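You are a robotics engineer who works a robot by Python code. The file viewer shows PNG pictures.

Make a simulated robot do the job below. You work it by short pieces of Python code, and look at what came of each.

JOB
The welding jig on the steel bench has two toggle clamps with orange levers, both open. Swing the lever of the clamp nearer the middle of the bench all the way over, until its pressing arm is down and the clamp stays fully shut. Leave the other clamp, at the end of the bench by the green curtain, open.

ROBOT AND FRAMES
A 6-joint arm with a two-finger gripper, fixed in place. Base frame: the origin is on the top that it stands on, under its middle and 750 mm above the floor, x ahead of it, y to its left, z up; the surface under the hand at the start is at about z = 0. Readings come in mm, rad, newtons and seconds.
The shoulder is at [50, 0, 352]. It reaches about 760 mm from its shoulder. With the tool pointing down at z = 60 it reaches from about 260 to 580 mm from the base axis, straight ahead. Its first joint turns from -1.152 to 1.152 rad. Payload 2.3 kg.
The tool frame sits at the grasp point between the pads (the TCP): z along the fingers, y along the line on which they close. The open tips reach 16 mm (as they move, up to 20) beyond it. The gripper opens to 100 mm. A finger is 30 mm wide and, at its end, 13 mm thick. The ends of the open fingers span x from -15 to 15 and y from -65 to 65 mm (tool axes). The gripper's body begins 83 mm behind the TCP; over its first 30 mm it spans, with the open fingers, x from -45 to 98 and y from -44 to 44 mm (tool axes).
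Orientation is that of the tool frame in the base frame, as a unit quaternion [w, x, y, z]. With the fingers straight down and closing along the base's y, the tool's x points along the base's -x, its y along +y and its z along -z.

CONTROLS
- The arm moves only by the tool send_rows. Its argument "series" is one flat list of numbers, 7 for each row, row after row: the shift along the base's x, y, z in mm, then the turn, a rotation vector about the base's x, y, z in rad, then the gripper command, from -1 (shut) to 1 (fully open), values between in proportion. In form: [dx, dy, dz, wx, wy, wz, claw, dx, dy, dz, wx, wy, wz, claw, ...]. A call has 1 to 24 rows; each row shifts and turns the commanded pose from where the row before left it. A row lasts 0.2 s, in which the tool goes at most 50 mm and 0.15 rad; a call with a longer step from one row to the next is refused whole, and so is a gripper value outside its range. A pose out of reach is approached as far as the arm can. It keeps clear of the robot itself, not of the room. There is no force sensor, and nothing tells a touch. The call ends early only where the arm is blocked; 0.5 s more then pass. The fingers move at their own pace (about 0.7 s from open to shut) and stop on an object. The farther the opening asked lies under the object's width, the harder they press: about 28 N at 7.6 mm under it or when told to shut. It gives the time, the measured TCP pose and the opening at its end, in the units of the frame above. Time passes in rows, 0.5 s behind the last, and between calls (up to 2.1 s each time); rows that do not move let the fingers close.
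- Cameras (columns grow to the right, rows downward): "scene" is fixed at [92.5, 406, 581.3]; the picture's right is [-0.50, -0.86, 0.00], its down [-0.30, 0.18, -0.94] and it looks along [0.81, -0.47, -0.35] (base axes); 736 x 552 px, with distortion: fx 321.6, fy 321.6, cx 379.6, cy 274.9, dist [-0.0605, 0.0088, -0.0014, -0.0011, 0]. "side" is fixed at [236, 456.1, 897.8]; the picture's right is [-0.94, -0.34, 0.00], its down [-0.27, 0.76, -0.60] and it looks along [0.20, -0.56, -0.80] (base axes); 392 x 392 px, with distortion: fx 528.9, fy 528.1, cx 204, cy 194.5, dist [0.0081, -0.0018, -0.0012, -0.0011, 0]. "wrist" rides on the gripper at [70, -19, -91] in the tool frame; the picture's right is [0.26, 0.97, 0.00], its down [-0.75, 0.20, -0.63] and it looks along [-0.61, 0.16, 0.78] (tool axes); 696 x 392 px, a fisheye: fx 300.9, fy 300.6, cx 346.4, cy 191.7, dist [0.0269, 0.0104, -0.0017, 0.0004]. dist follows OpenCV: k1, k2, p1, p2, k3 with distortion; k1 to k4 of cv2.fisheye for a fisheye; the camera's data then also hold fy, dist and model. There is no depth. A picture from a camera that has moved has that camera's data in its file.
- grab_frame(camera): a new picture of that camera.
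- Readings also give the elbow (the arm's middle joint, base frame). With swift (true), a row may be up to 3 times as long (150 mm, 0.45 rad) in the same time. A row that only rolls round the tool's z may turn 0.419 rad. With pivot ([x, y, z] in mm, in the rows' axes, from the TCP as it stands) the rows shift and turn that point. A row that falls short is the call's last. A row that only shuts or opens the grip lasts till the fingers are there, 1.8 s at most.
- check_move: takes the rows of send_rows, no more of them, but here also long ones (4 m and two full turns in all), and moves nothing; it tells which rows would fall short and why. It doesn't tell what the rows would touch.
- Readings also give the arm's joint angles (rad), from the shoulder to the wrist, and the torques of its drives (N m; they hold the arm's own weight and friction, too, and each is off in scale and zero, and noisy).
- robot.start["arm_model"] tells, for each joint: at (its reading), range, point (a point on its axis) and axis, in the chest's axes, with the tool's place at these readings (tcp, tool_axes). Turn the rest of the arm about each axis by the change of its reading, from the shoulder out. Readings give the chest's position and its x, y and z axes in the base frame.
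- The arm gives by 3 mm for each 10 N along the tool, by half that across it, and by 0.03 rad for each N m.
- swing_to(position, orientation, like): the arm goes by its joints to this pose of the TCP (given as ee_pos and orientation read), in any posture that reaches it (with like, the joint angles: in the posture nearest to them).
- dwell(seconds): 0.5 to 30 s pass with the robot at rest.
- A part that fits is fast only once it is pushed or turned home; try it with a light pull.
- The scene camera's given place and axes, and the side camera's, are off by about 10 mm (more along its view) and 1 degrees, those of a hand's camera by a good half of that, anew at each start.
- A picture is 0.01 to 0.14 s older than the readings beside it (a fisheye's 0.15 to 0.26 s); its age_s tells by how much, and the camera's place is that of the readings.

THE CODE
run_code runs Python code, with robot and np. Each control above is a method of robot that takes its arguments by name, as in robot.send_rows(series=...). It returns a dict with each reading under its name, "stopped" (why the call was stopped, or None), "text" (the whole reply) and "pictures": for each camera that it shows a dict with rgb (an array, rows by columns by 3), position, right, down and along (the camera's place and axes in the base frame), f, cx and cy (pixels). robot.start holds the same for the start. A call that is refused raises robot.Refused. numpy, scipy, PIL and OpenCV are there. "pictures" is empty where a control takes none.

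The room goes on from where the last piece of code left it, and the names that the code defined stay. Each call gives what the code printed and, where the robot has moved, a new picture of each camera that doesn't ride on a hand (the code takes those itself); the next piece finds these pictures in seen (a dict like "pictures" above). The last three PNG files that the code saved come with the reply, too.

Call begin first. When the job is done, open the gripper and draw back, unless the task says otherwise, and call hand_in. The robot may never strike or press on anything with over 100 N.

Request:
begin()

```text
The code runs in /workdir/runs/start0.
time_s: 0.0
ee_pos: [425.0, -1.1, 427.4]
orientation: [0.001, 0.0, 1.0, -0.001]
width: 100.1
joint angles: [0.002, 0.37, 0.0, 1.218, 0.0, 1.553, -0.002]
joint torques: [-0.55, -7.52, -0.73, -3.76, -0.08, 0.02, -0.05]
elbow: [181.1, -0.9, 618.1]
chest position: [0.8, -0.6, 352.5]
chest axes: [[1.0, 0.0, 0.0], [0.0, 1.0, 0.0], [0.0, 0.0, 1.0]]
at 0 s; pictures: scene, side
```

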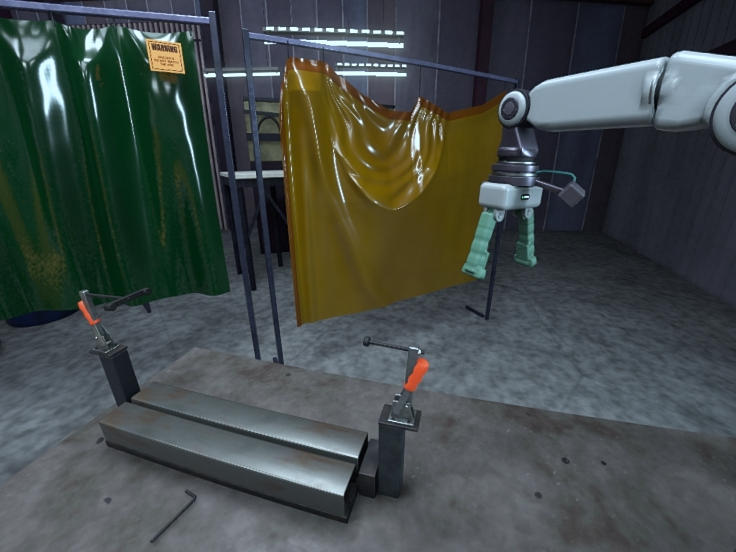

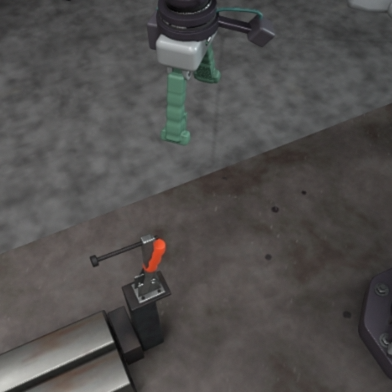

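```python
from PIL import Image
import cv2, json
print(robot.start.keys())
print(robot.start['arm_model'])
P=robot.start['pictures']
for k,v in P.items():
    print(k,{a:b for a,b in v.items() if a!='rgb'})
def crop(img,box,s,name):
    im=Image.fromarray(img).crop(box); im=im.resize((im.width*s,im.height*s),Image.BICUBIC); im.save(name)
crop(P['scene']['rgb'],(330,310,470,510),5,'a.png')
crop(P['side']['rgb'],(70,210,210,370),6,'b.png')
w=robot.grab_frame(camera='wrist')
print(w['text'])
pw=w['pictures']['wrist']
print({a:b for a,b in pw.items() if a!='rgb'})
Image.fromarray(pw['rgb']).save('c.png')
```

```text
dict_keys(['stopped', 'text', 'time_s', 'ee_pos', 'orientation', 'width', 'joint angles', 'joint torques', 'elbow', 'chest position', 'chest axes', 'pictures', 'arm_model'])
{'at': [0.00192, 0.37036, 0.0, 1.21841, 0.00017, 1.55247, -0.00209], 'range': [[-1.11701, 1.11701], [-1.46608, 2.05949], [0.0, 0.0], [0.03491, 2.56563], [-2.86234, 2.86234], [-2.00713, 2.00713], [-3.00197, 3.00197]], 'point': [[0.0, 0.0, -112.0], [50.0, -0.1, 0.0], [82.2, -0.2, 83.1], [181.8, -0.4, 267.5], [260.0, -0.5, 292.1], [425.2, -0.8, 289.1], [425.2, -0.8, 226.1]], 'axis': [[0.0, 0.0, -1.0], [0.002, 1.0, 0.0], [0.0, 0.0, 0.0], [0.002, 1.0, 0.0], [0.9998, -0.002, -0.018], [0.002, 1.0, 0.0001], [0.0002, 0.0001, -1.0]], 'slides': [False, False, False, False, False, False, False], 'tcp': [425.3, -0.8, 76.1], 'tool_axes': [[-1.0, -0.0001, -0.0002], [-0.0001, 1.0, 0.0001], [0.0002, 0.0001, -1.0]]}
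scene {'position': array([ 92.5, 406. , 581.3]), 'right': array([-0.5045, -0.8634,  0.    ]), 'down': array([-0.3049,  0.1782, -0.9356]), 'along': array([ 0.8078, -0.472 , -0.3531]), 'f': 321.6, 'cx': 379.6, 'cy': 274.9, 'fy': 321.6, 'dist': array([-0.0605,  0.0088, -0.0014, -0.0011,  0.    ]), 'model': 'radial', 'age_s': 0.051}
wrist {'position': array([357.4, -18.2, 518.5]), 'right': array([-0.2572,  0.9663, -0.    ]), 'down': array([0.7504, 0.1998, 0.63  ]), 'along': array([ 0.6088,  0.1621, -0.7766]), 'f': 300.9, 'cx': 346.4, 'cy': 191.7, 'fy': 300.6, 'dist': array([ 0.0269,  0.0104, -0.0017,  0.0004]), 'model': 'fisheye', 'age_s': 0.209}
side {'position': array([236. , 456.1, 897.8]), 'right': array([-0.9411, -0.3382,  0.    ]), 'down': array([-0.2715,  0.7553, -0.5965]), 'along': array([ 0.2018, -0.5613, -0.8026]), 'f': 528.9, 'cx': 204.0, 'cy': 194.5, 'fy': 528.1, 'dist': array([ 0.0081, -0.0018, -0.0012, -0.0011,  0.    ]), 'model': 'radial', 'age_s': 0.033}
taken
{'position': array([357.4, -18.2, 518.5]), 'right': array([-0.2572,  0.9663, -0.    ]), 'down': array([0.7504, 0.1998, 0.63  ]), 'along': array([ 0.6088,  0.1621, -0.7766]), 'f': 300.9, 'cx': 346.4, 'cy': 191.7, 'fy': 300.6, 'dist': array([ 0.0269,  0.0104, -0.0017,  0.0004]), 'model': 'fisheye', 'age_s': 0.209}
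at 0 s; pictures: a.png, b.png, c.png
```

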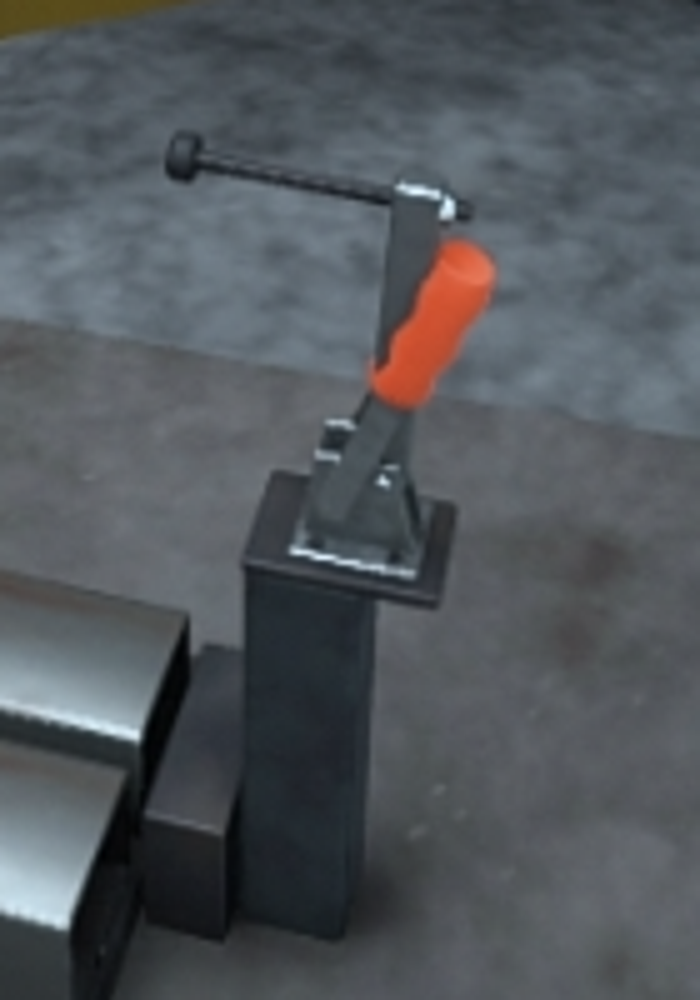

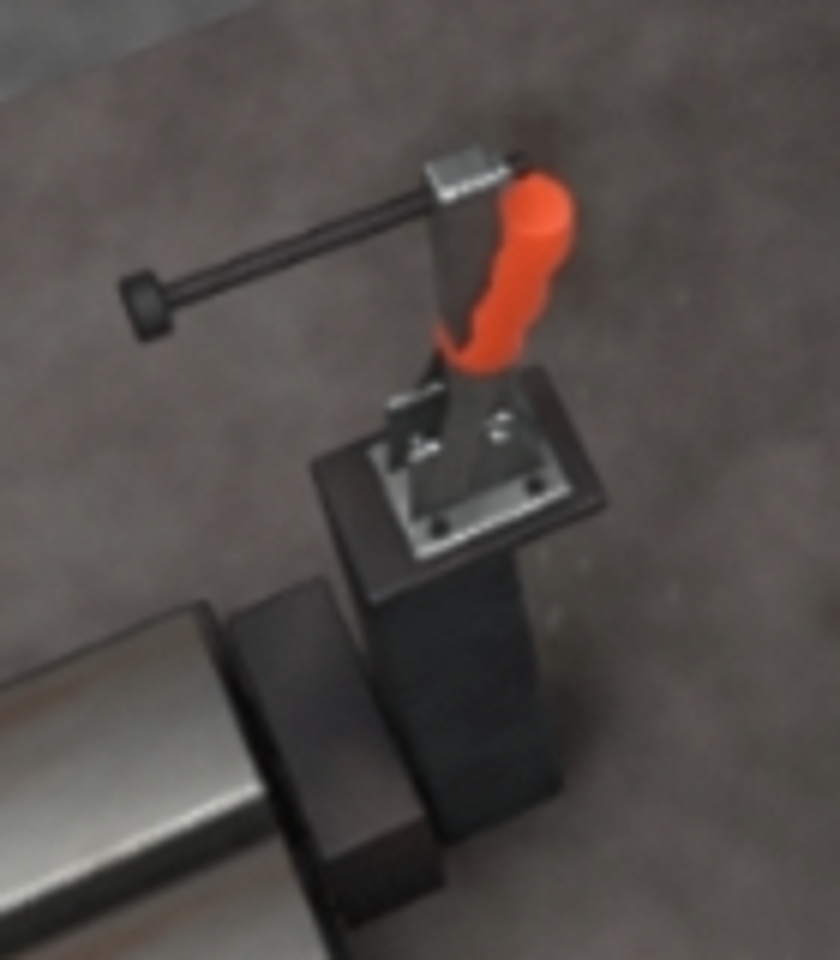

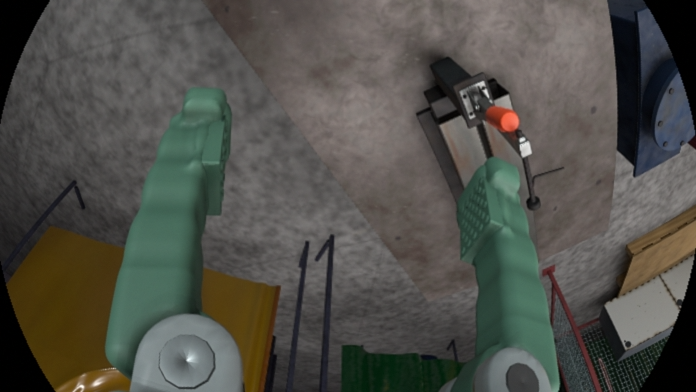

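```python
def ray(c,u,v):
    K=np.array([[c['f'],0,c['cx']],[0,c['fy'],c['cy']],[0,0,1.]])
    p=np.array([[[u,v]]],float)
    if c['model']=='fisheye':
        xy=cv2.fisheye.undistortPoints(p,K,np.array(c['dist'],float))[0,0]
    else:
        xy=cv2.undistortPoints(p,K,np.array(c['dist'],float))[0,0]
    d=c['right']*xy[0]+c['down']*xy[1]+c['along']
    return np.array(c['position'],float),d/np.linalg.norm(d)
def proj(c,X):
    X=np.atleast_2d(X)-c['position']
    Xc=np.stack([X@c['right'],X@c['down'],X@c['along']],1)
    K=np.array([[c['f'],0,c['cx']],[0,c['fy'],c['cy']],[0,0,1.]])
    if c['model']=='fisheye':
        return cv2.fisheye.projectPoints(Xc[None],np.zeros(3),np.zeros(3),K,np.array(c['dist'],float))[0][0]
    return cv2.projectPoints(Xc,np.zeros(3),np.zeros(3),K,np.array(c['dist'],float))[0][:,0]
def tri(obs):
    A=np.zeros((3,3));b=np.zeros(3);rs=[]
    for c,u,v in obs:
        o,d=ray(c,u,v);M=np.eye(3)-np.outer(d,d);A+=M;b+=M@o;rs.append((o,M))
    X=np.linalg.solve(A,b)
    return X.round(1),[round(np.linalg.norm(M@(X-o)),1) for o,M in rs]
sc=P['scene'];sd=P['side']
A=lambda x,y:(sc,330+x/5-0.4,310+y/5-0.4)
B=lambda x,y:(sd,70+x/6-0.4,210+y/6-0.4)
print('tip',tri([A(468,263),B(538,205),(pw,510,121)]))
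print('tip2',tri([A(468,263),B(538,205)]))
print('foot',tri([A(183,157),B(146,305),(pw,534,203)]))
print('armtop',tri([A(420,188),B(465,170),(pw,525,148)]))
print('gripbase',tri([A(402,388),B(482,345)]))
print('plate c1',tri([A(245,563),B(372,600)]))
print('plate c2',tri([A(440,600),B(605,500)]))
print('plate c3',tri([A(457,505),B(537,367)]))
print('plate c4',tri([A(273,472),B(312,463)]))
print('post bottom',tri([A(346,936),B(562,790)]))
crop(pw['rgb'],(400,40,580,220),5,'c.png')
crop(sc['rgb'],(60,270,180,410),6,'a.png')
```

```text
tip (array([413.4, 141. , 295. ]), [np.float64(9.6), np.float64(8.5), np.float64(6.1)])
tip2 (array([423.9, 125.8, 273.4]), [np.float64(5.7), np.float64(5.7)])
foot (array([474.6, 203.1, 318.4]), [np.float64(9.6), np.float64(8.2), np.float64(5.4)])
armtop (array([424.3, 151.3, 319.1]), [np.float64(9.8), np.float64(8.5), np.float64(5.7)])
gripbase (array([437.1, 138.9, 220.3]), [np.float64(6.4), np.float64(6.4)])
plate c1 (array([452.6, 187.6, 156.9]), [np.float64(9.4), np.float64(9.4)])
plate c2 (array([410.4, 137.3, 149.5]), [np.float64(7.7), np.float64(7.7)])
plate c3 (array([441.4, 107.5, 150.8]), [np.float64(7.1), np.float64(7.1)])
plate c4 (array([482. , 159. , 159.8]), [np.float64(9.0), np.float64(9.0)])
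post bottom (array([427.2, 156. , -29. ]), [np.float64(10.8), np.float64(10.8)])
at 0 s; pictures: c.png, a.png
```

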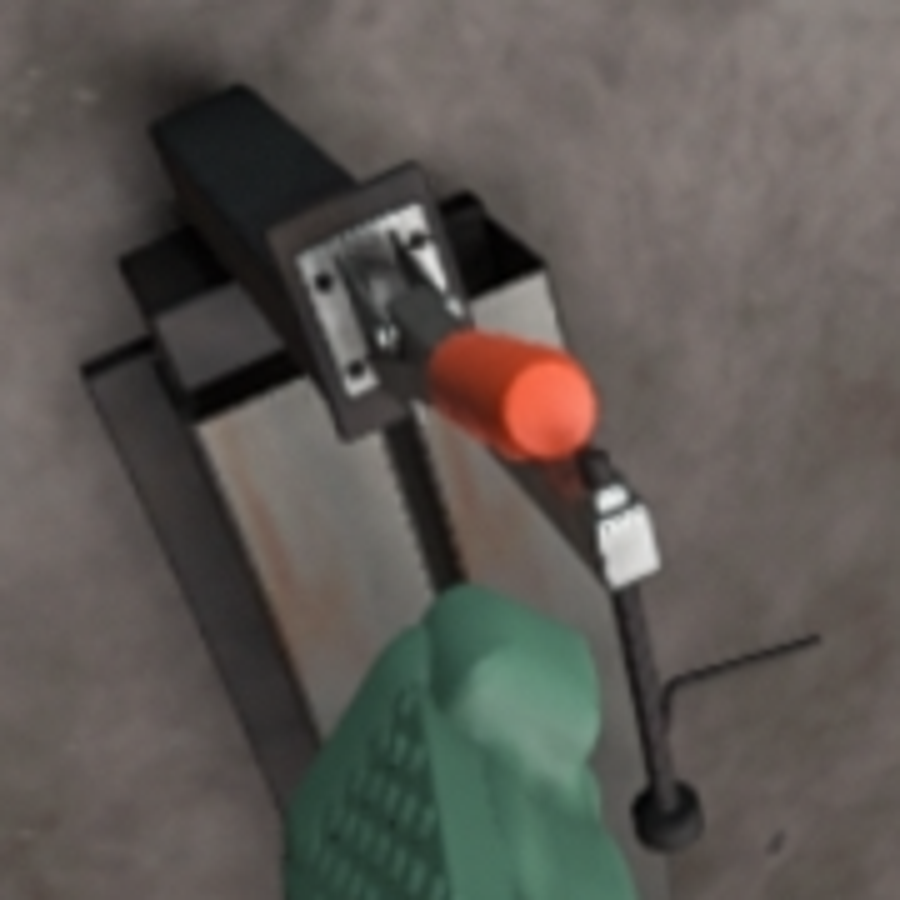

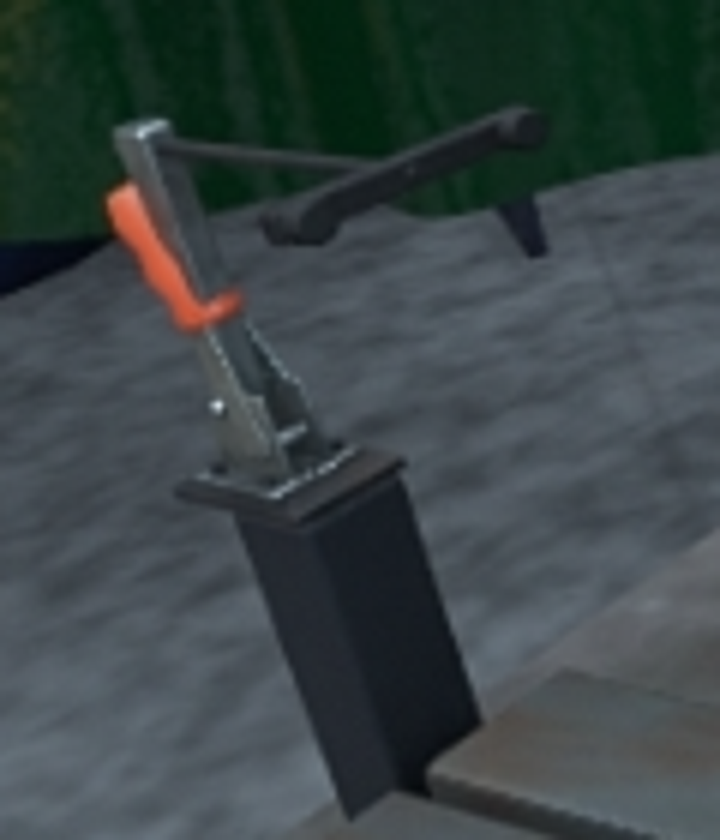

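```python
from scipy.spatial.transform import Rotation as Rot
def q2R(q): return Rot.from_quat([q[1],q[2],q[3],q[0]])
def R2q(R):
    q=R.as_quat(); return [q[3],q[0],q[1],q[2]]
state={'p':np.array(robot.start['ee_pos'],float),'R':q2R(robot.start['orientation']),'g':1.0}
Rdown=Rot.from_matrix(np.diag([-1.,1,-1]))
def rows_to(p,R,g=None,step=35,ast=0.12,p0=None,R0=None):
    p0=state['p'] if p0 is None else p0; R0=state['R'] if R0 is None else R0
    g=state['g'] if g is None else g
    d=np.array(p,float)-p0; w=(R*R0.inv()).as_rotvec()
    n=max(1,int(np.ceil(max(np.linalg.norm(d)/step,np.linalg.norm(w)/ast))))
    return [list(d/n)+list(w/n)+[g] for _ in range(n)]
def show(r):
    print('t',r['time_s'],'pos',r['ee_pos'],'q',r['orientation'],'w',r['width'],'stop',r['stopped'],'\n  j',r['joint angles'],'\n  tq',r['joint torques'],'elbow',r['elbow'])
def go(p,R=None,g=None,step=35,ast=0.12,quiet=False):
    R=state['R'] if R is None else R
    rows=rows_to(p,R,g,step,ast)
    for i in range(0,len(rows),24):
        r=robot.send_rows(series=[float(x) for row in rows[i:i+24] for x in row])
        if r['stopped']: break
    state['last']=r
    if r['stopped']:
        print('STOPPED',r['text']); state['p']=np.array(r['ee_pos'],float); state['R']=q2R(r['orientation'])
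    else:
        state['p']=np.array(p,float); state['R']=R
    if g is not None: state['g']=g
    if not quiet: show(r)
    return r
def chk(p,R,p0=None,R0=None):
    d=np.array(p,float)-state['p']; w=(R*state['R'].inv()).as_rotvec()
    r=robot.check_move(series=[float(x) for x in list(d)+list(w)+[state['g']]])
    print(r['text'])
def Rz(deg): return Rot.from_euler('z',deg,degrees=True)
views=[]
def snap(name=None):
    robot.dwell(seconds=0.5)
    r=robot.grab_frame(camera='wrist'); c=r['pictures']['wrist']
    c=dict(c); c['tcp']=np.array(state['last']['ee_pos']) if 'last' in state else state['p']; c['q']=state['last']['orientation'] if 'last' in state else R2q(state['R'])
    views.append(c)
    if name: Image.fromarray(c['rgb']).save(name)
    return c
v0=dict(pw); v0['tcp']=np.array(robot.start['ee_pos']); v0['q']=robot.start['orientation']; views.append(v0)
chk([370,190,400],Rz(-50)*Rdown)
chk([330,220,300],Rz(-50)*Rdown)
chk([480,90,400],Rz(125)*Rdown)
chk([370,70,380],Rz(35)*Rdown)
```

```text
every row is in reach
every row is in reach
every row is in reach
every row is in reach
at 0 s; pictures: scene, side
```

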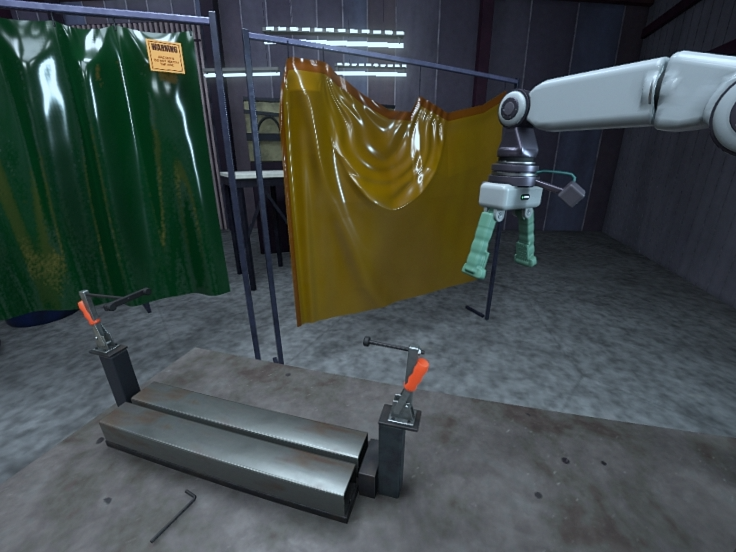

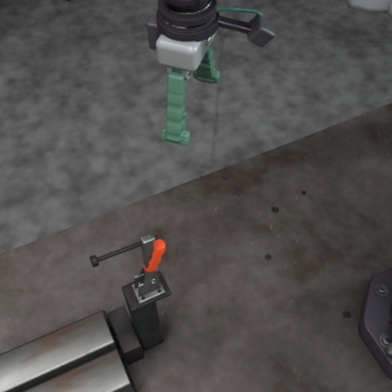

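```python
go([400,110,400],Rz(35)*Rdown); snap('a.png')
go([350,215,400],Rz(-45)*Rdown); snap('b.png')
go([320,230,280],Rz(-45)*Rdown); snap('c.png')
```

```text
t 1.7 pos [399.0, 111.8, 399.4] q [0.0, -0.3, 0.954, -0.002] w 100.1 stop None 
  j [-0.276, 0.328, 0.0, 1.401, -0.005, 1.412, -0.332] 
  tq [-0.63, -7.73, -0.71, -3.95, 0.02, 0.11, -0.06] elbow [164.3, 47.9, 622.5]
t 5.1 pos [349.9, 216.6, 399.8] q [0.0, 0.384, 0.923, 0.002] w 100.1 stop None 
  j [-0.552, 0.316, 0.0, 1.412, 0.0, 1.41, 1.34] 
  tq [-0.79, -6.81, -0.44, -3.98, -0.08, 0.08, -0.07] elbow [138.5, 88.9, 626.6]
t 6.8 pos [320.1, 229.2, 280.5] q [0.0, 0.383, 0.924, 0.0] w 100.1 stop None 
  j [-0.623, 0.379, 0.0, 1.834, 0.0, 0.927, 1.41] 
  tq [-0.01, -7.59, -0.44, -3.13, 0.08, -0.07, -0.09] elbow [147.4, 107.9, 617.5]
at 7 s; pictures: scene, side, a.png, b.png, c.png
```

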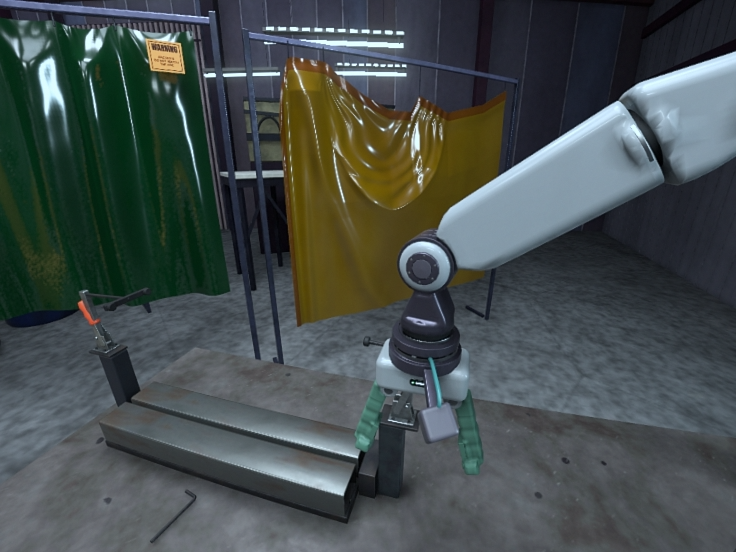

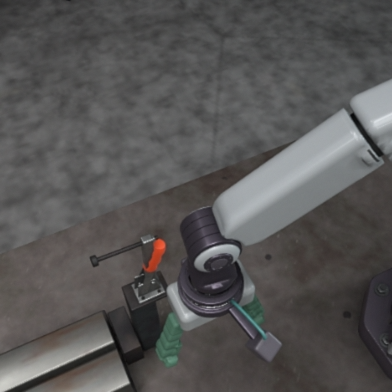

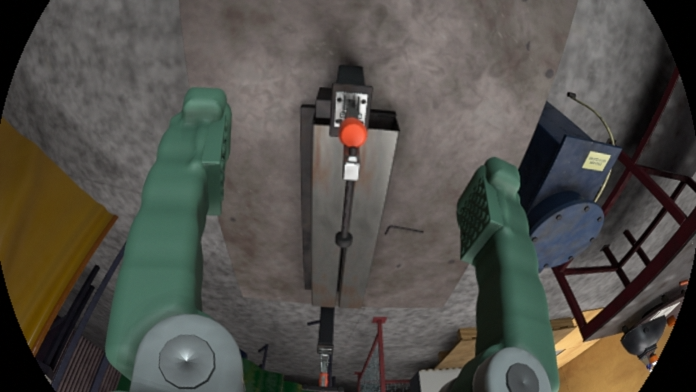

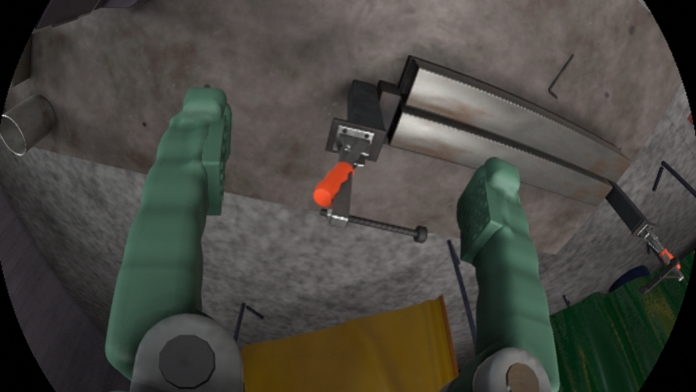

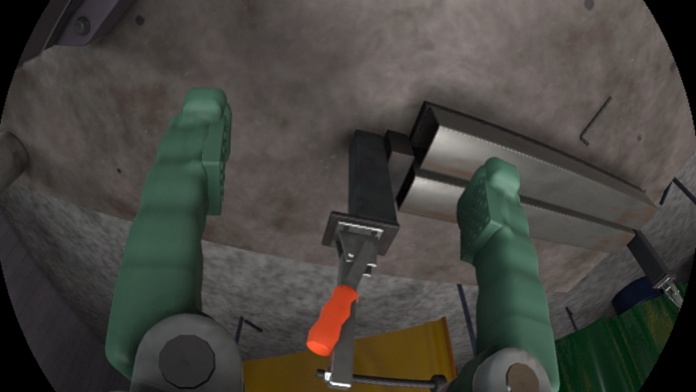

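```python
crop(views[1]['rgb'],(290,55,410,255),5,'a.png')
crop(views[2]['rgb'],(300,70,440,250),6,'b.png')
crop(views[3]['rgb'],(295,195,455,392),6,'c.png')
```

```text
at 7 s; pictures: a.png, b.png, c.png
```

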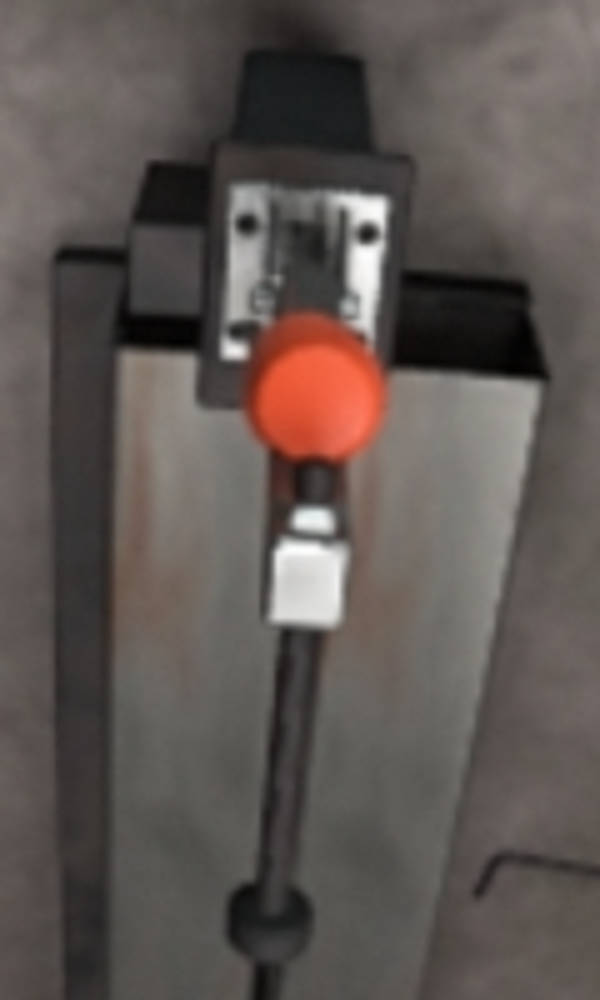

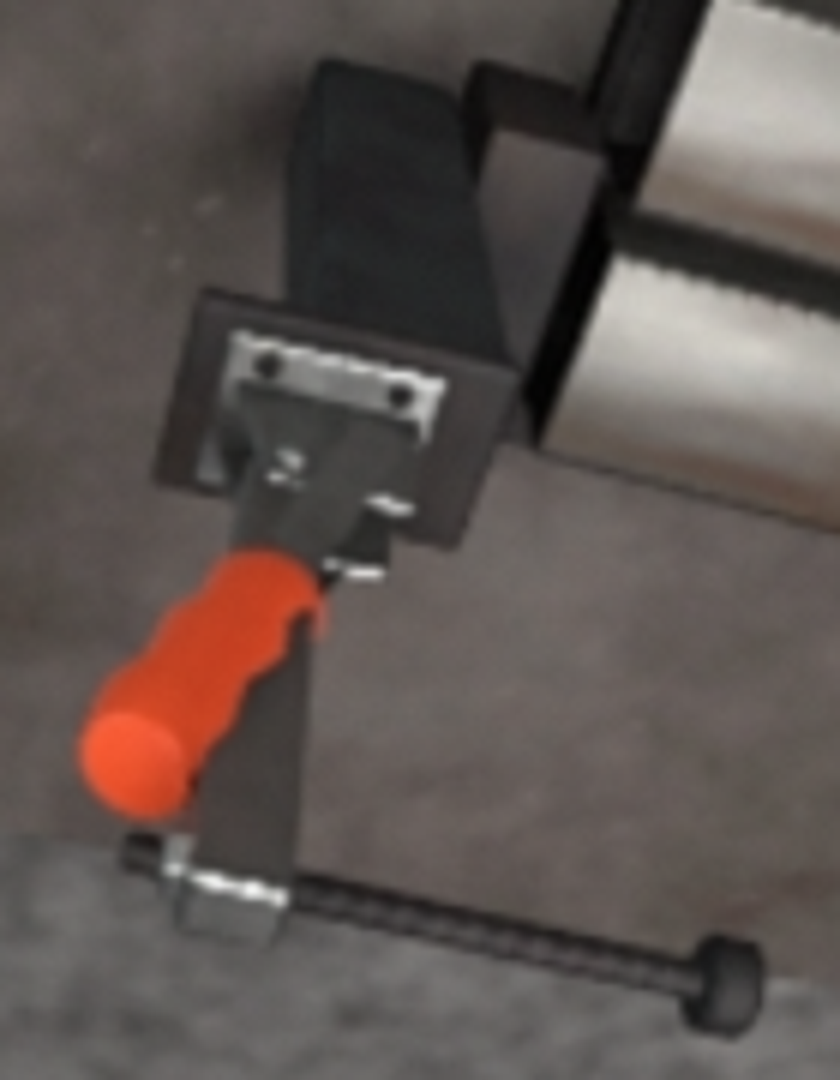

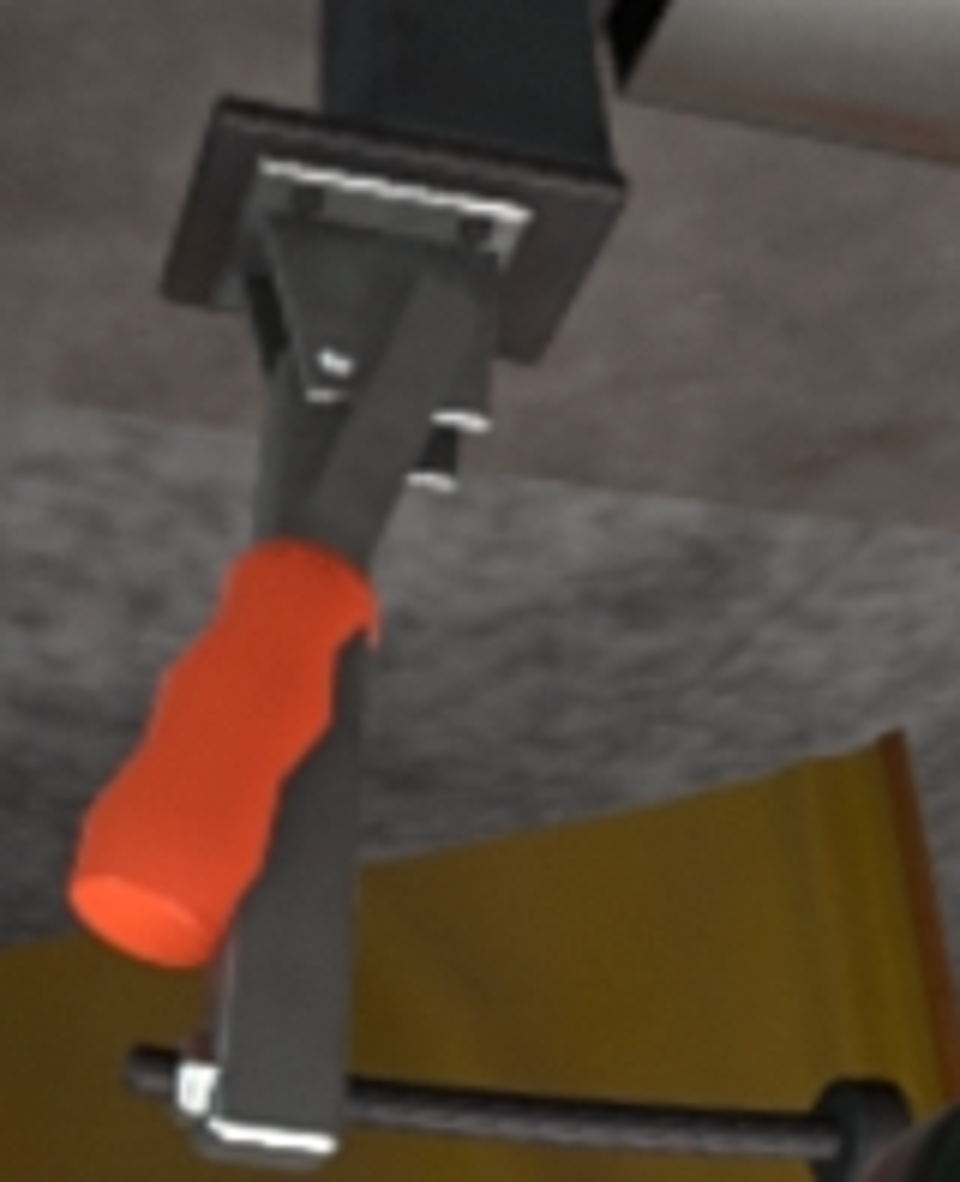

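```python
from scipy.optimize import least_squares
def cc(i,x0,y0,s): return lambda x,y:(i,x0+(x+.5)/s-.5,y0+(y+.5)/s-.5)
V0=cc(0,400,40,5);V1=cc(1,290,55,5);V2=cc(2,300,70,6);V3=cc(3,295,195,6)
obs={
'tip':[V0(550,408),V1(316,402),V2(133,765),V3(140,918)],
'foot':[V0(668,815),V1(270,922),V2(724,986)],
'armtop':[V0(628,548),V1(308,585),V2(230,915),V3(265,1150)],
'pRL':[V0(418,165),V1(413,158),V2(203,295),V3(222,108)],
'pRR':[V0(268,236),V1(216,148),V2(153,482),V3(160,297)],
'pFL':[V2(517,370),V3(627,190)],
'pFR':[V0(343,440),V1(197,405),V2(457,548),V3(538,362)],
'sRL':[V0(418,240),V1(368,233),V2(267,364),V3(307,203)],
'sRR':[V0(323,280),V1(246,223)],
'sFL':[V2(401,396),V3(473,230)],
'sFR':[V0(357,370),V1(240,331)],
'postRL':[V0(242,86),V1(360,57),V2(325,60),(3,355.5,130.5)],
'key':[V0(668,686),V1(500,857),(2,549.5,92),(3,581.5,138)],
'key2':[V0(820,638),(1,424,232),(2,573,54.5),(3,610,97)],
}
def camadj(c,x):
    Rc=np.stack([c['right'],c['down'],c['along']],1)
    R2=Rc@Rot.from_rotvec(x[:3]).as_matrix()
    d=dict(c); d['right'],d['down'],d['along']=R2.T; d['position']=c['position']+Rc@x[3:6]
    return d
def BA(obs):
    names=list(obs)
    X0=np.array([tri([(views[i],u,v) for i,u,v in obs[n]])[0] for n in names])
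    def f(x):
        r=list(x[:3]/0.012*0.6)+list(x[3:6]/5*0.6)
        cs=[camadj(c,x) for c in views]
        for k,n in enumerate(names):
            for i,u,v in obs[n]:
                r+=list(proj(cs[i],x[6+3*k:9+3*k])[0]-[u,v])
        return np.array(r)
    x0=np.r_[np.zeros(6),X0.ravel()]
    s=least_squares(f,x0,loss='soft_l1')
    print('rms0',f(x0).std(),'rms',s.fun.std(),'cam',s.x[:6].round(4))
    out={n:s.x[6+3*k:9+3*k] for k,n in enumerate(names)}
    for k,n in enumerate(names): print(n,X0[k],out[n].round(1))
    return s.x[:6],out
cx,pts=BA(obs)
```

```text
rms0 2.4995731342307996 rms 0.33636689213658905 cam [-6.0000e-04 -1.3600e-02 -4.7000e-03 -2.1044e+00  4.6776e+00  3.7946e+00]
tip [421.1 147.6 292.4] [425.6 142.4 294.5]
foot [484.1 211.4 314.3] [488.3 205.2 316.5]
armtop [431.8 158.3 318.7] [436.3 153.  320.5]
pRL [405.7 163.2 178.1] [410.7 157.  180. ]
pRR [435.6 133.4 179.7] [440.2 127.3 182.2]
pFL [451.5 210.7 182.8] [453.6 202.1 182.6]
pFR [481.3 178.8 178.8] [486.  172.  180.6]
sRL [422.1 168.1 185.6] [427.  161.8 187.6]
sRR [430.  135.9 213.3] [445.4 143.3 187.4]
sFL [442.9 189.  187.4] [445.1 180.3 187.3]
sFR [446.3 152.5 215.3] [463.3 161.5 188.7]
postRL [426.  180.9   3.8] [431.4 172.7   5.3]
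key [600.8 503.   13.1] [611.4 497.5   5.3]
key2 [546.4 566.3  18.3] [557.1 562.5   8. ]
at 7 s; pictures: none, as the robot has not moved
```

```python
u=np.array([1,1,0])/2**.5; n=np.array([1,-1,0])/2**.5; Z=np.array([0,0,1.])
N0=200.3
def W(s,z,dn=0): return u*s+n*(N0+dn)+Z*z
def SZ(p): p=np.array(p,float); return np.array([p@u,p[2],p@n-N0]).round(1)
for k,v in pts.items(): print(k,SZ(v))
def Rax(ax,deg): return Rot.from_rotvec(np.array(ax)*np.radians(deg))
Rv=Rax(u,-35)*Rz(-45)*Rdown
print(Rv.as_matrix().round(2))
chk(W(440,225,-75),Rv)
def rect(c,dn,s0=370,s1=560,z0=160,z1=340,k=5,grid=True,adj=True):
    if adj: c=camadj(c,cx)
    S,Zz=np.meshgrid(np.arange(s0,s1,1/k),np.arange(z1,z0,-1/k))
    X=S.reshape(-1,1)*u+Zz.reshape(-1,1)*Z+n*(N0+dn)
    uv=proj(c,X).reshape(S.shape+(2,)).astype(np.float32)
    im=cv2.remap(c['rgb'],uv[...,0],uv[...,1],cv2.INTER_CUBIC)
    im=(255*(im/255.)**0.7).astype(np.uint8)
    if grid:
        for s in range(int(np.ceil(s0/20)*20),s1,20):
            cv2.putText(im,str(s),(int((s-s0)*k)-12,12),0,0.4,(255,255,0),1)
            for z in range(int(np.ceil(z0/20)*20),z1,20):
                cv2.drawMarker(im,(int((s-s0)*k),int((z1-z)*k)),(0,255,255),cv2.MARKER_CROSS,7,1)
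        for z in range(int(np.ceil(z0/20)*20),z1,20):
            cv2.putText(im,str(z),(0,int((z1-z)*k)+4),0,0.4,(255,255,0),1)
    return im
Image.fromarray(rect(views[3],-8)).save('a.png')
```

```text
tip [401.6 294.5  -0. ]
foot [ 4.904e+02  3.165e+02 -1.000e-01]
armtop [416.7 320.5   0. ]
pRL [401.4 180.  -20.9]
pRR [401.3 182.2  20.9]
pFL [463.6 182.6 -22.5]
pFR [465.3 180.6  21.7]
sRL [416.4 187.6 -12.8]
sRR [416.3 187.4  13.3]
sFL [442.2 187.3 -13.1]
sFR [441.8 188.7  13.1]
postRL [427.1   5.3 -17.4]
key [ 784.1    5.3 -119.8]
key2 [ 791.7    8.  -204.1]
[[-0.58  0.71  0.41]
 [ 0.58  0.71 -0.41]
 [-0.57  0.   -0.82]]
every row is in reach
at 7 s; pictures: scene, side, a.png
```

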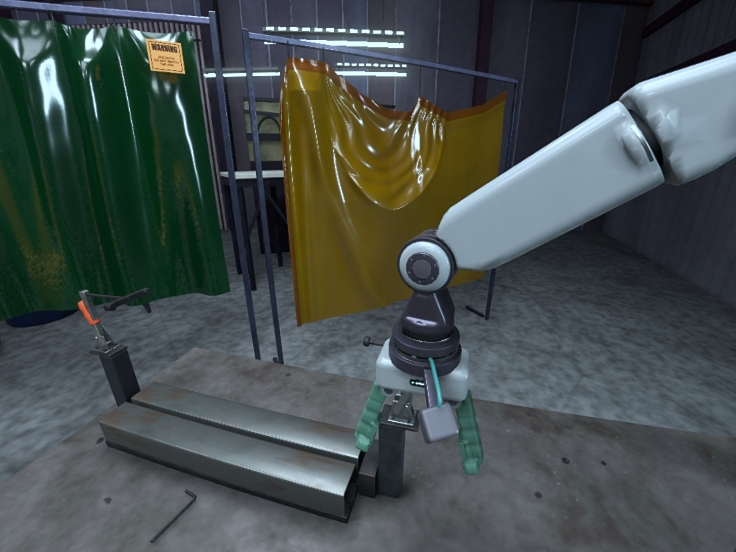

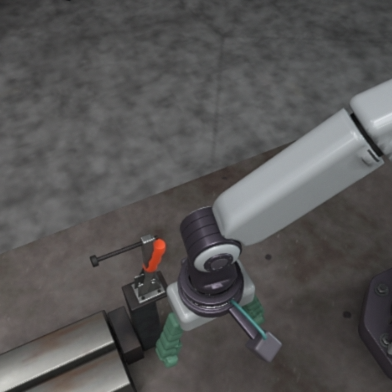

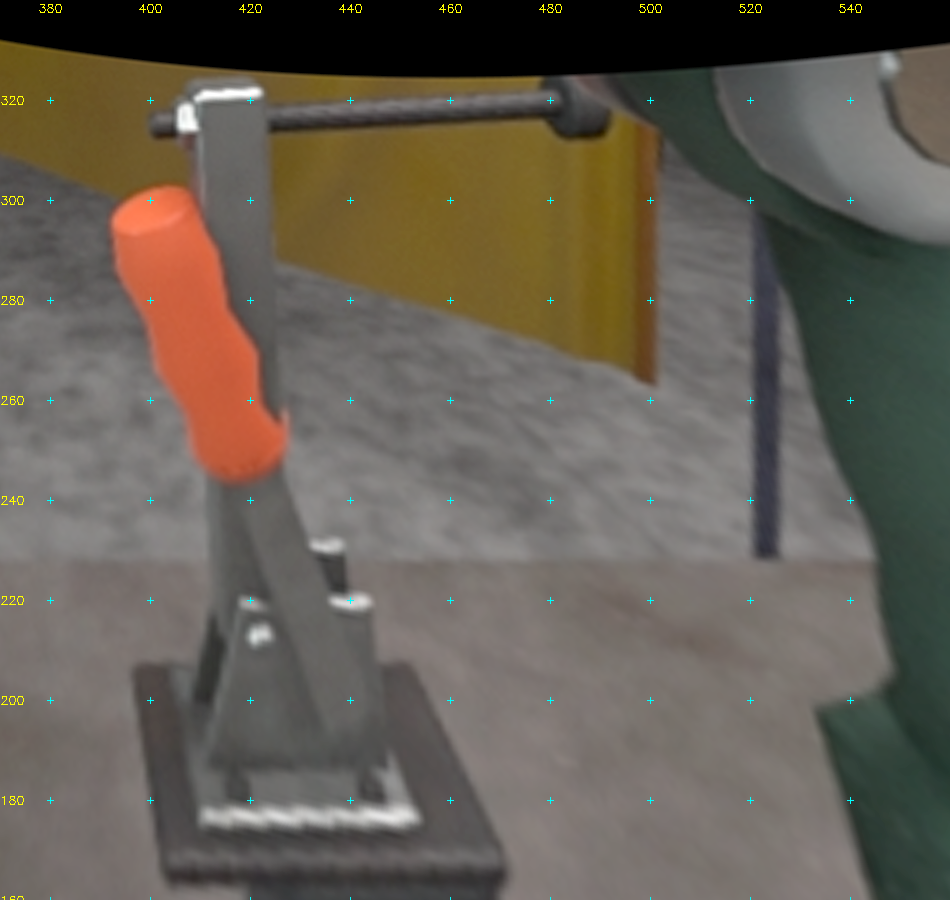

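```python
go(W(430,235,-110),Rv,quiet=True)
go(W(430,225,-70),Rv); c=snap('b.png')
Image.fromarray(rect(c,-8)).save('a.png')
```

```text
t 9.6 pos [395.9, 213.0, 225.4] q [0.278, 0.367, 0.88, -0.114] w 100.1 stop None 
  j [-0.768, 0.665, 0.0, 1.778, -0.834, 0.881, 2.164] 
  tq [-1.12, -8.42, -0.63, -3.09, -0.55, 0.46, -0.01] elbow [180.4, 177.4, 570.0]
at 10 s; pictures: scene, side, b.png, a.png
```

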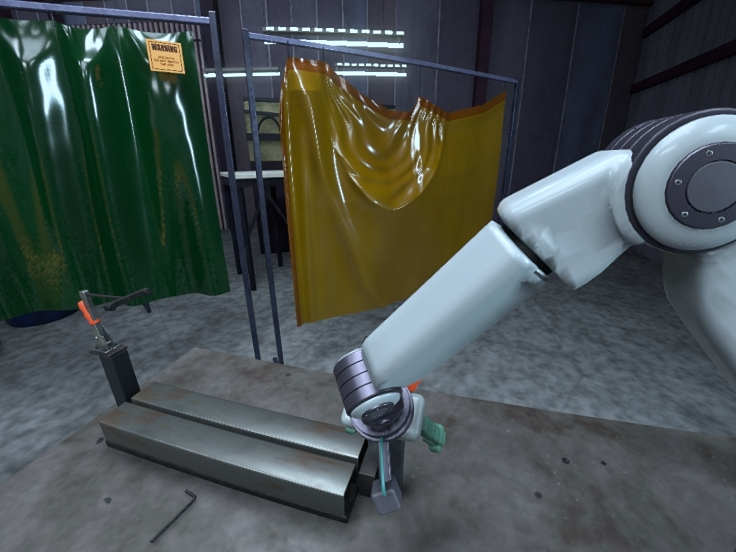

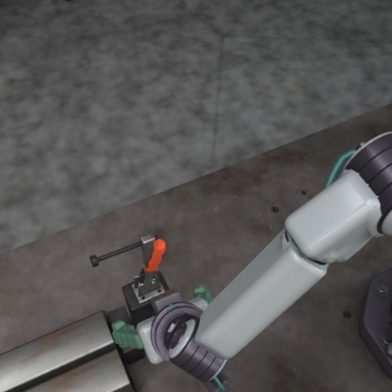

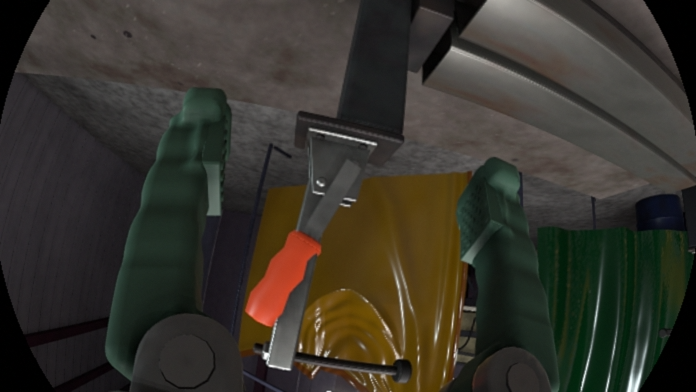

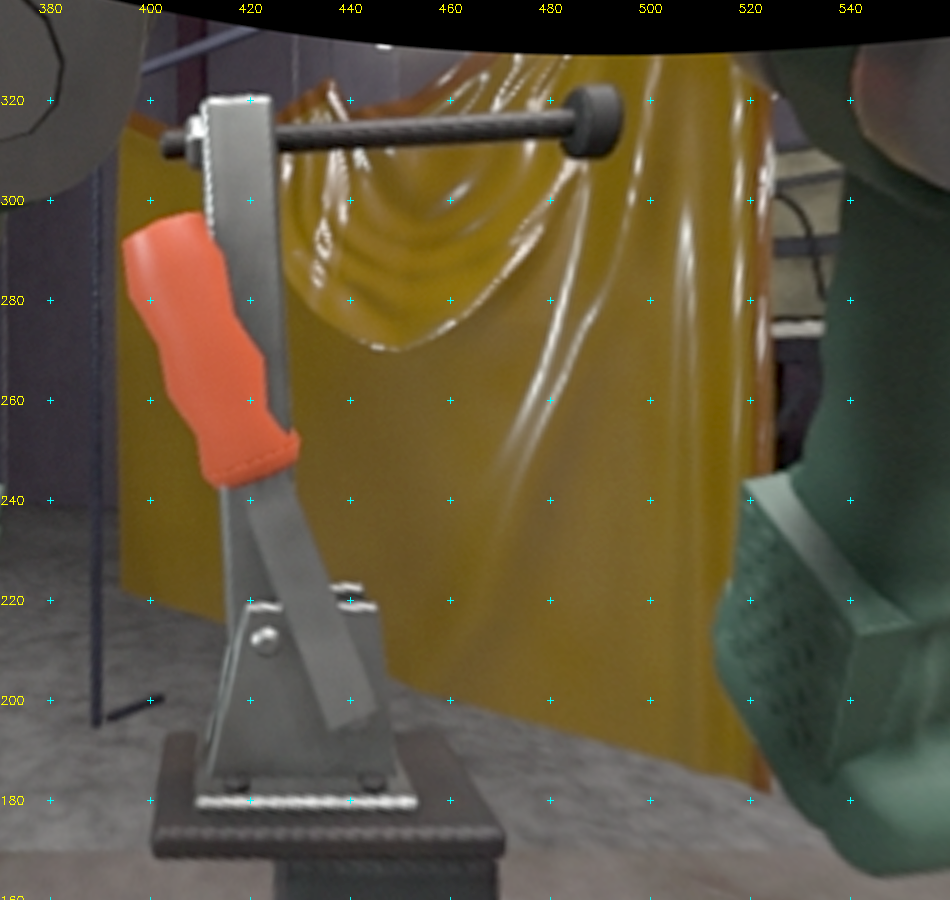

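```python
def Rt(alpha): # alpha: lean of the tool's back toward +u
    return Rax(np.cross(Z,u),alpha)*Rz(45)*Rdown
print(Rt(-45).as_matrix().round(2))
piv=np.array([439.8,197.5]); th0=-21.4
def L(th,r,dn=0): return W(piv[0]+r*np.sin(np.radians(th)),piv[1]+r*np.cos(np.radians(th)),dn)
def chkpath(poses):
    p0,R0=state['p'],state['R'];ser=[]
    for p,R in poses:
        ser+=list(p-p0)+list((R*R0.inv()).as_rotvec())+[state['g']];p0,R0=p,R
    print(robot.check_move(series=[float(x) for x in ser])['text'])
Rg=Rt(-45); pg=L(th0,85); pre=pg-60*Rg.as_matrix()[:,2]
print(SZ(pg),SZ(pre))
path=[(W(410,260,-130),Rv),(W(390,390,-120),Rz(-45)*Rdown),(W(345,385,0),Rt(-10)),(pre+np.array([0,0,25])-15*u,Rg),(pre,Rg)]
chkpath(path+[(pg,Rg)]+[(L(t,85),Rt(min(t-th0-45,3))) for t in (0,20,40,60,80,90)])
```

```text
[[-0.5  -0.71  0.5 ]
 [-0.5   0.71  0.5 ]
 [-0.71 -0.   -0.71]]
[408.8 276.6  -0. ] [366.4 319.1  -0. ]
every row is in reach
at 10 s; pictures: scene, side
```

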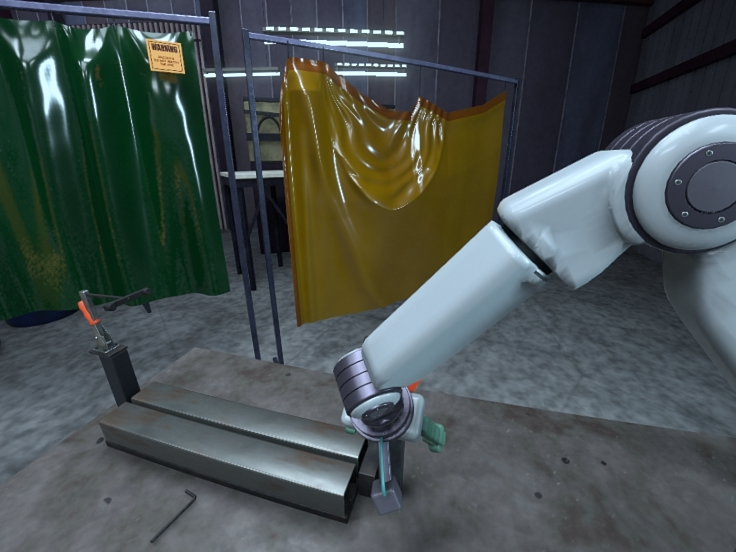

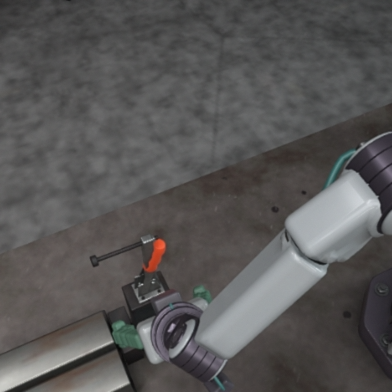

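```python
for p,R in path: r=go(p,R,quiet=True)
show(r)
r=go(pre,Rg,g=0.2)
c=snap('a.png')
ca=camadj(c,cx)
im=c['rgb'].copy()
for X in [pts['tip'],pts['armtop'],pts['foot'],pg]:
    uv=proj(ca,X)[0]; cv2.circle(im,(int(round(uv[0])),int(round(uv[1]))),2,(0,255,255),-1)
crop(im,(200,40,520,392),3,'a.png')
```

```text
t 18.8 pos [401.0, 119.3, 317.1] q [0.352, -0.353, 0.854, 0.148] w 100.1 stop None 
  j [-0.04, 0.157, 0.0, 2.306, 1.482, 0.503, -2.046] 
  tq [-0.3, -5.89, -0.65, -3.42, 0.22, 0.42, -0.04] elbow [119.5, 7.3, 643.2]
t 19.6 pos [401.0, 119.2, 317.2] q [0.352, -0.353, 0.854, 0.148] w 59.7 stop None 
  j [-0.04, 0.157, 0.0, 2.306, 1.482, 0.503, -2.044] 
  tq [-0.47, -5.4, -0.68, -3.3, 0.26, 0.33, -0.05] elbow [119.5, 7.3, 643.2]
at 20 s; pictures: scene, side, a.png
```

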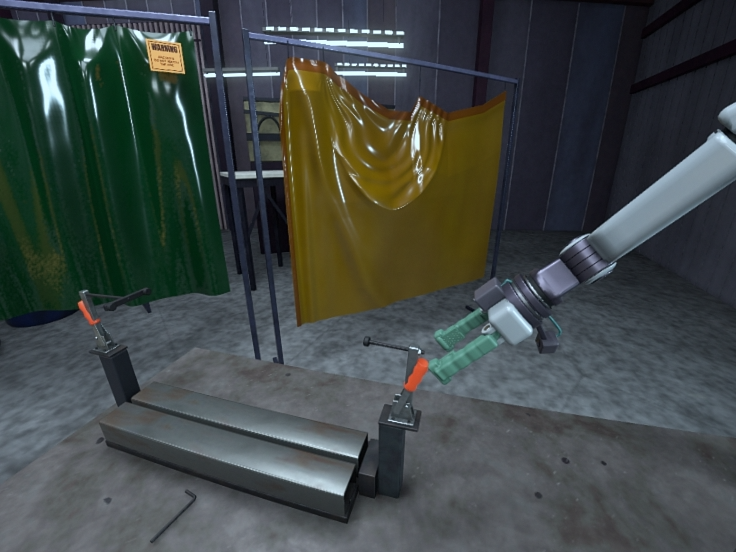

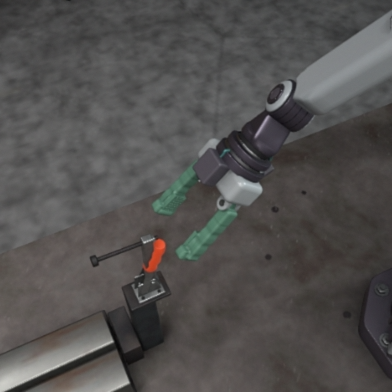

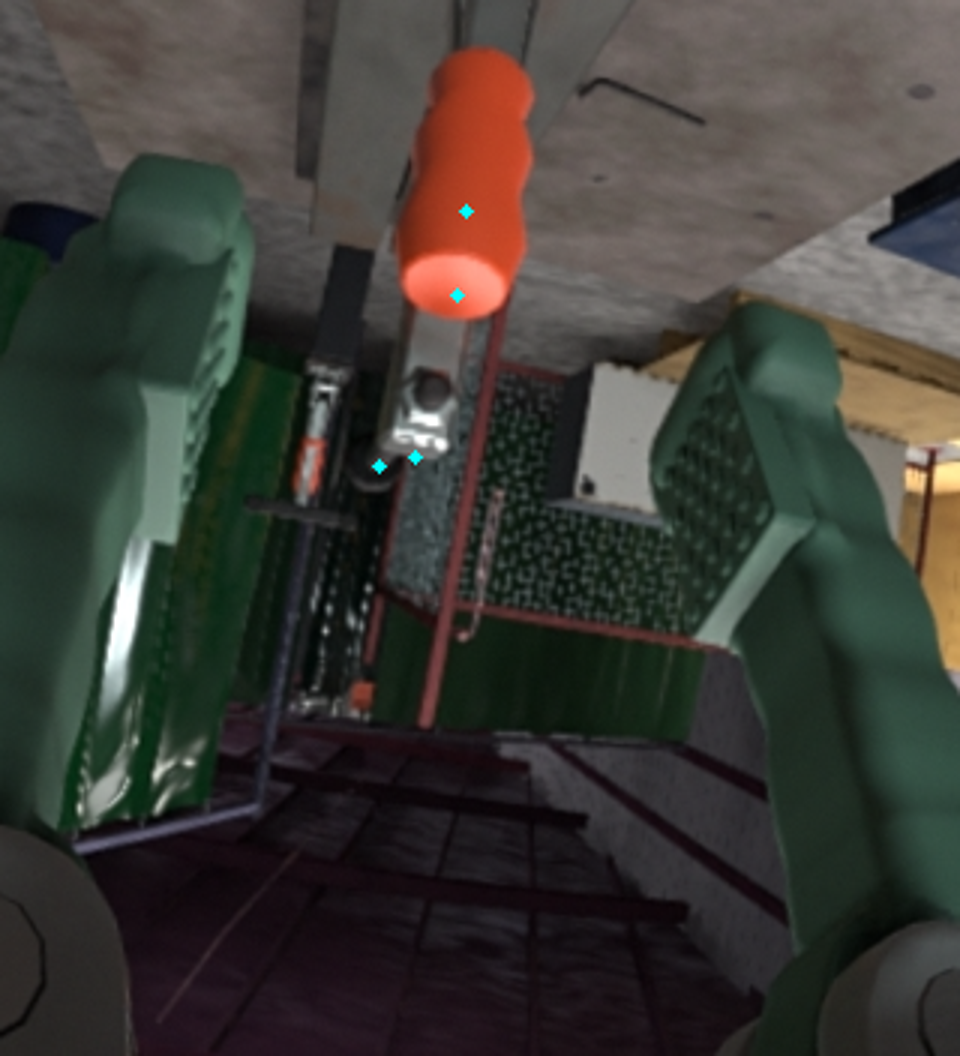

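```python
r=go(pg,Rg,step=15)
print(SZ(r['ee_pos']))
r=go(pg,Rg,g=-0.36)
c=snap()
crop(c['rgb'],(200,0,520,392),3,'a.png')
```

```text
t 21.3 pos [432.0, 148.0, 278.1] q [0.352, -0.353, 0.854, 0.148] w 59.7 stop None 
  j [-0.129, 0.358, 0.0, 2.232, 1.81, 0.463, -2.334] 
  tq [-0.48, -7.0, -0.49, -3.47, 0.11, 0.51, 0.02] elbow [175.2, 23.8, 622.1]
[410.1 278.1   0.5]
t 21.9 pos [432.2, 148.0, 278.3] q [0.352, -0.354, 0.854, 0.149] w 32.3 stop None 
  j [-0.129, 0.358, 0.0, 2.232, 1.808, 0.461, -2.332] 
  tq [-0.79, -6.96, -0.65, -3.09, 0.17, 0.56, -0.02] elbow [175.2, 23.8, 622.1]
at 22 s; pictures: scene, side, a.png
```

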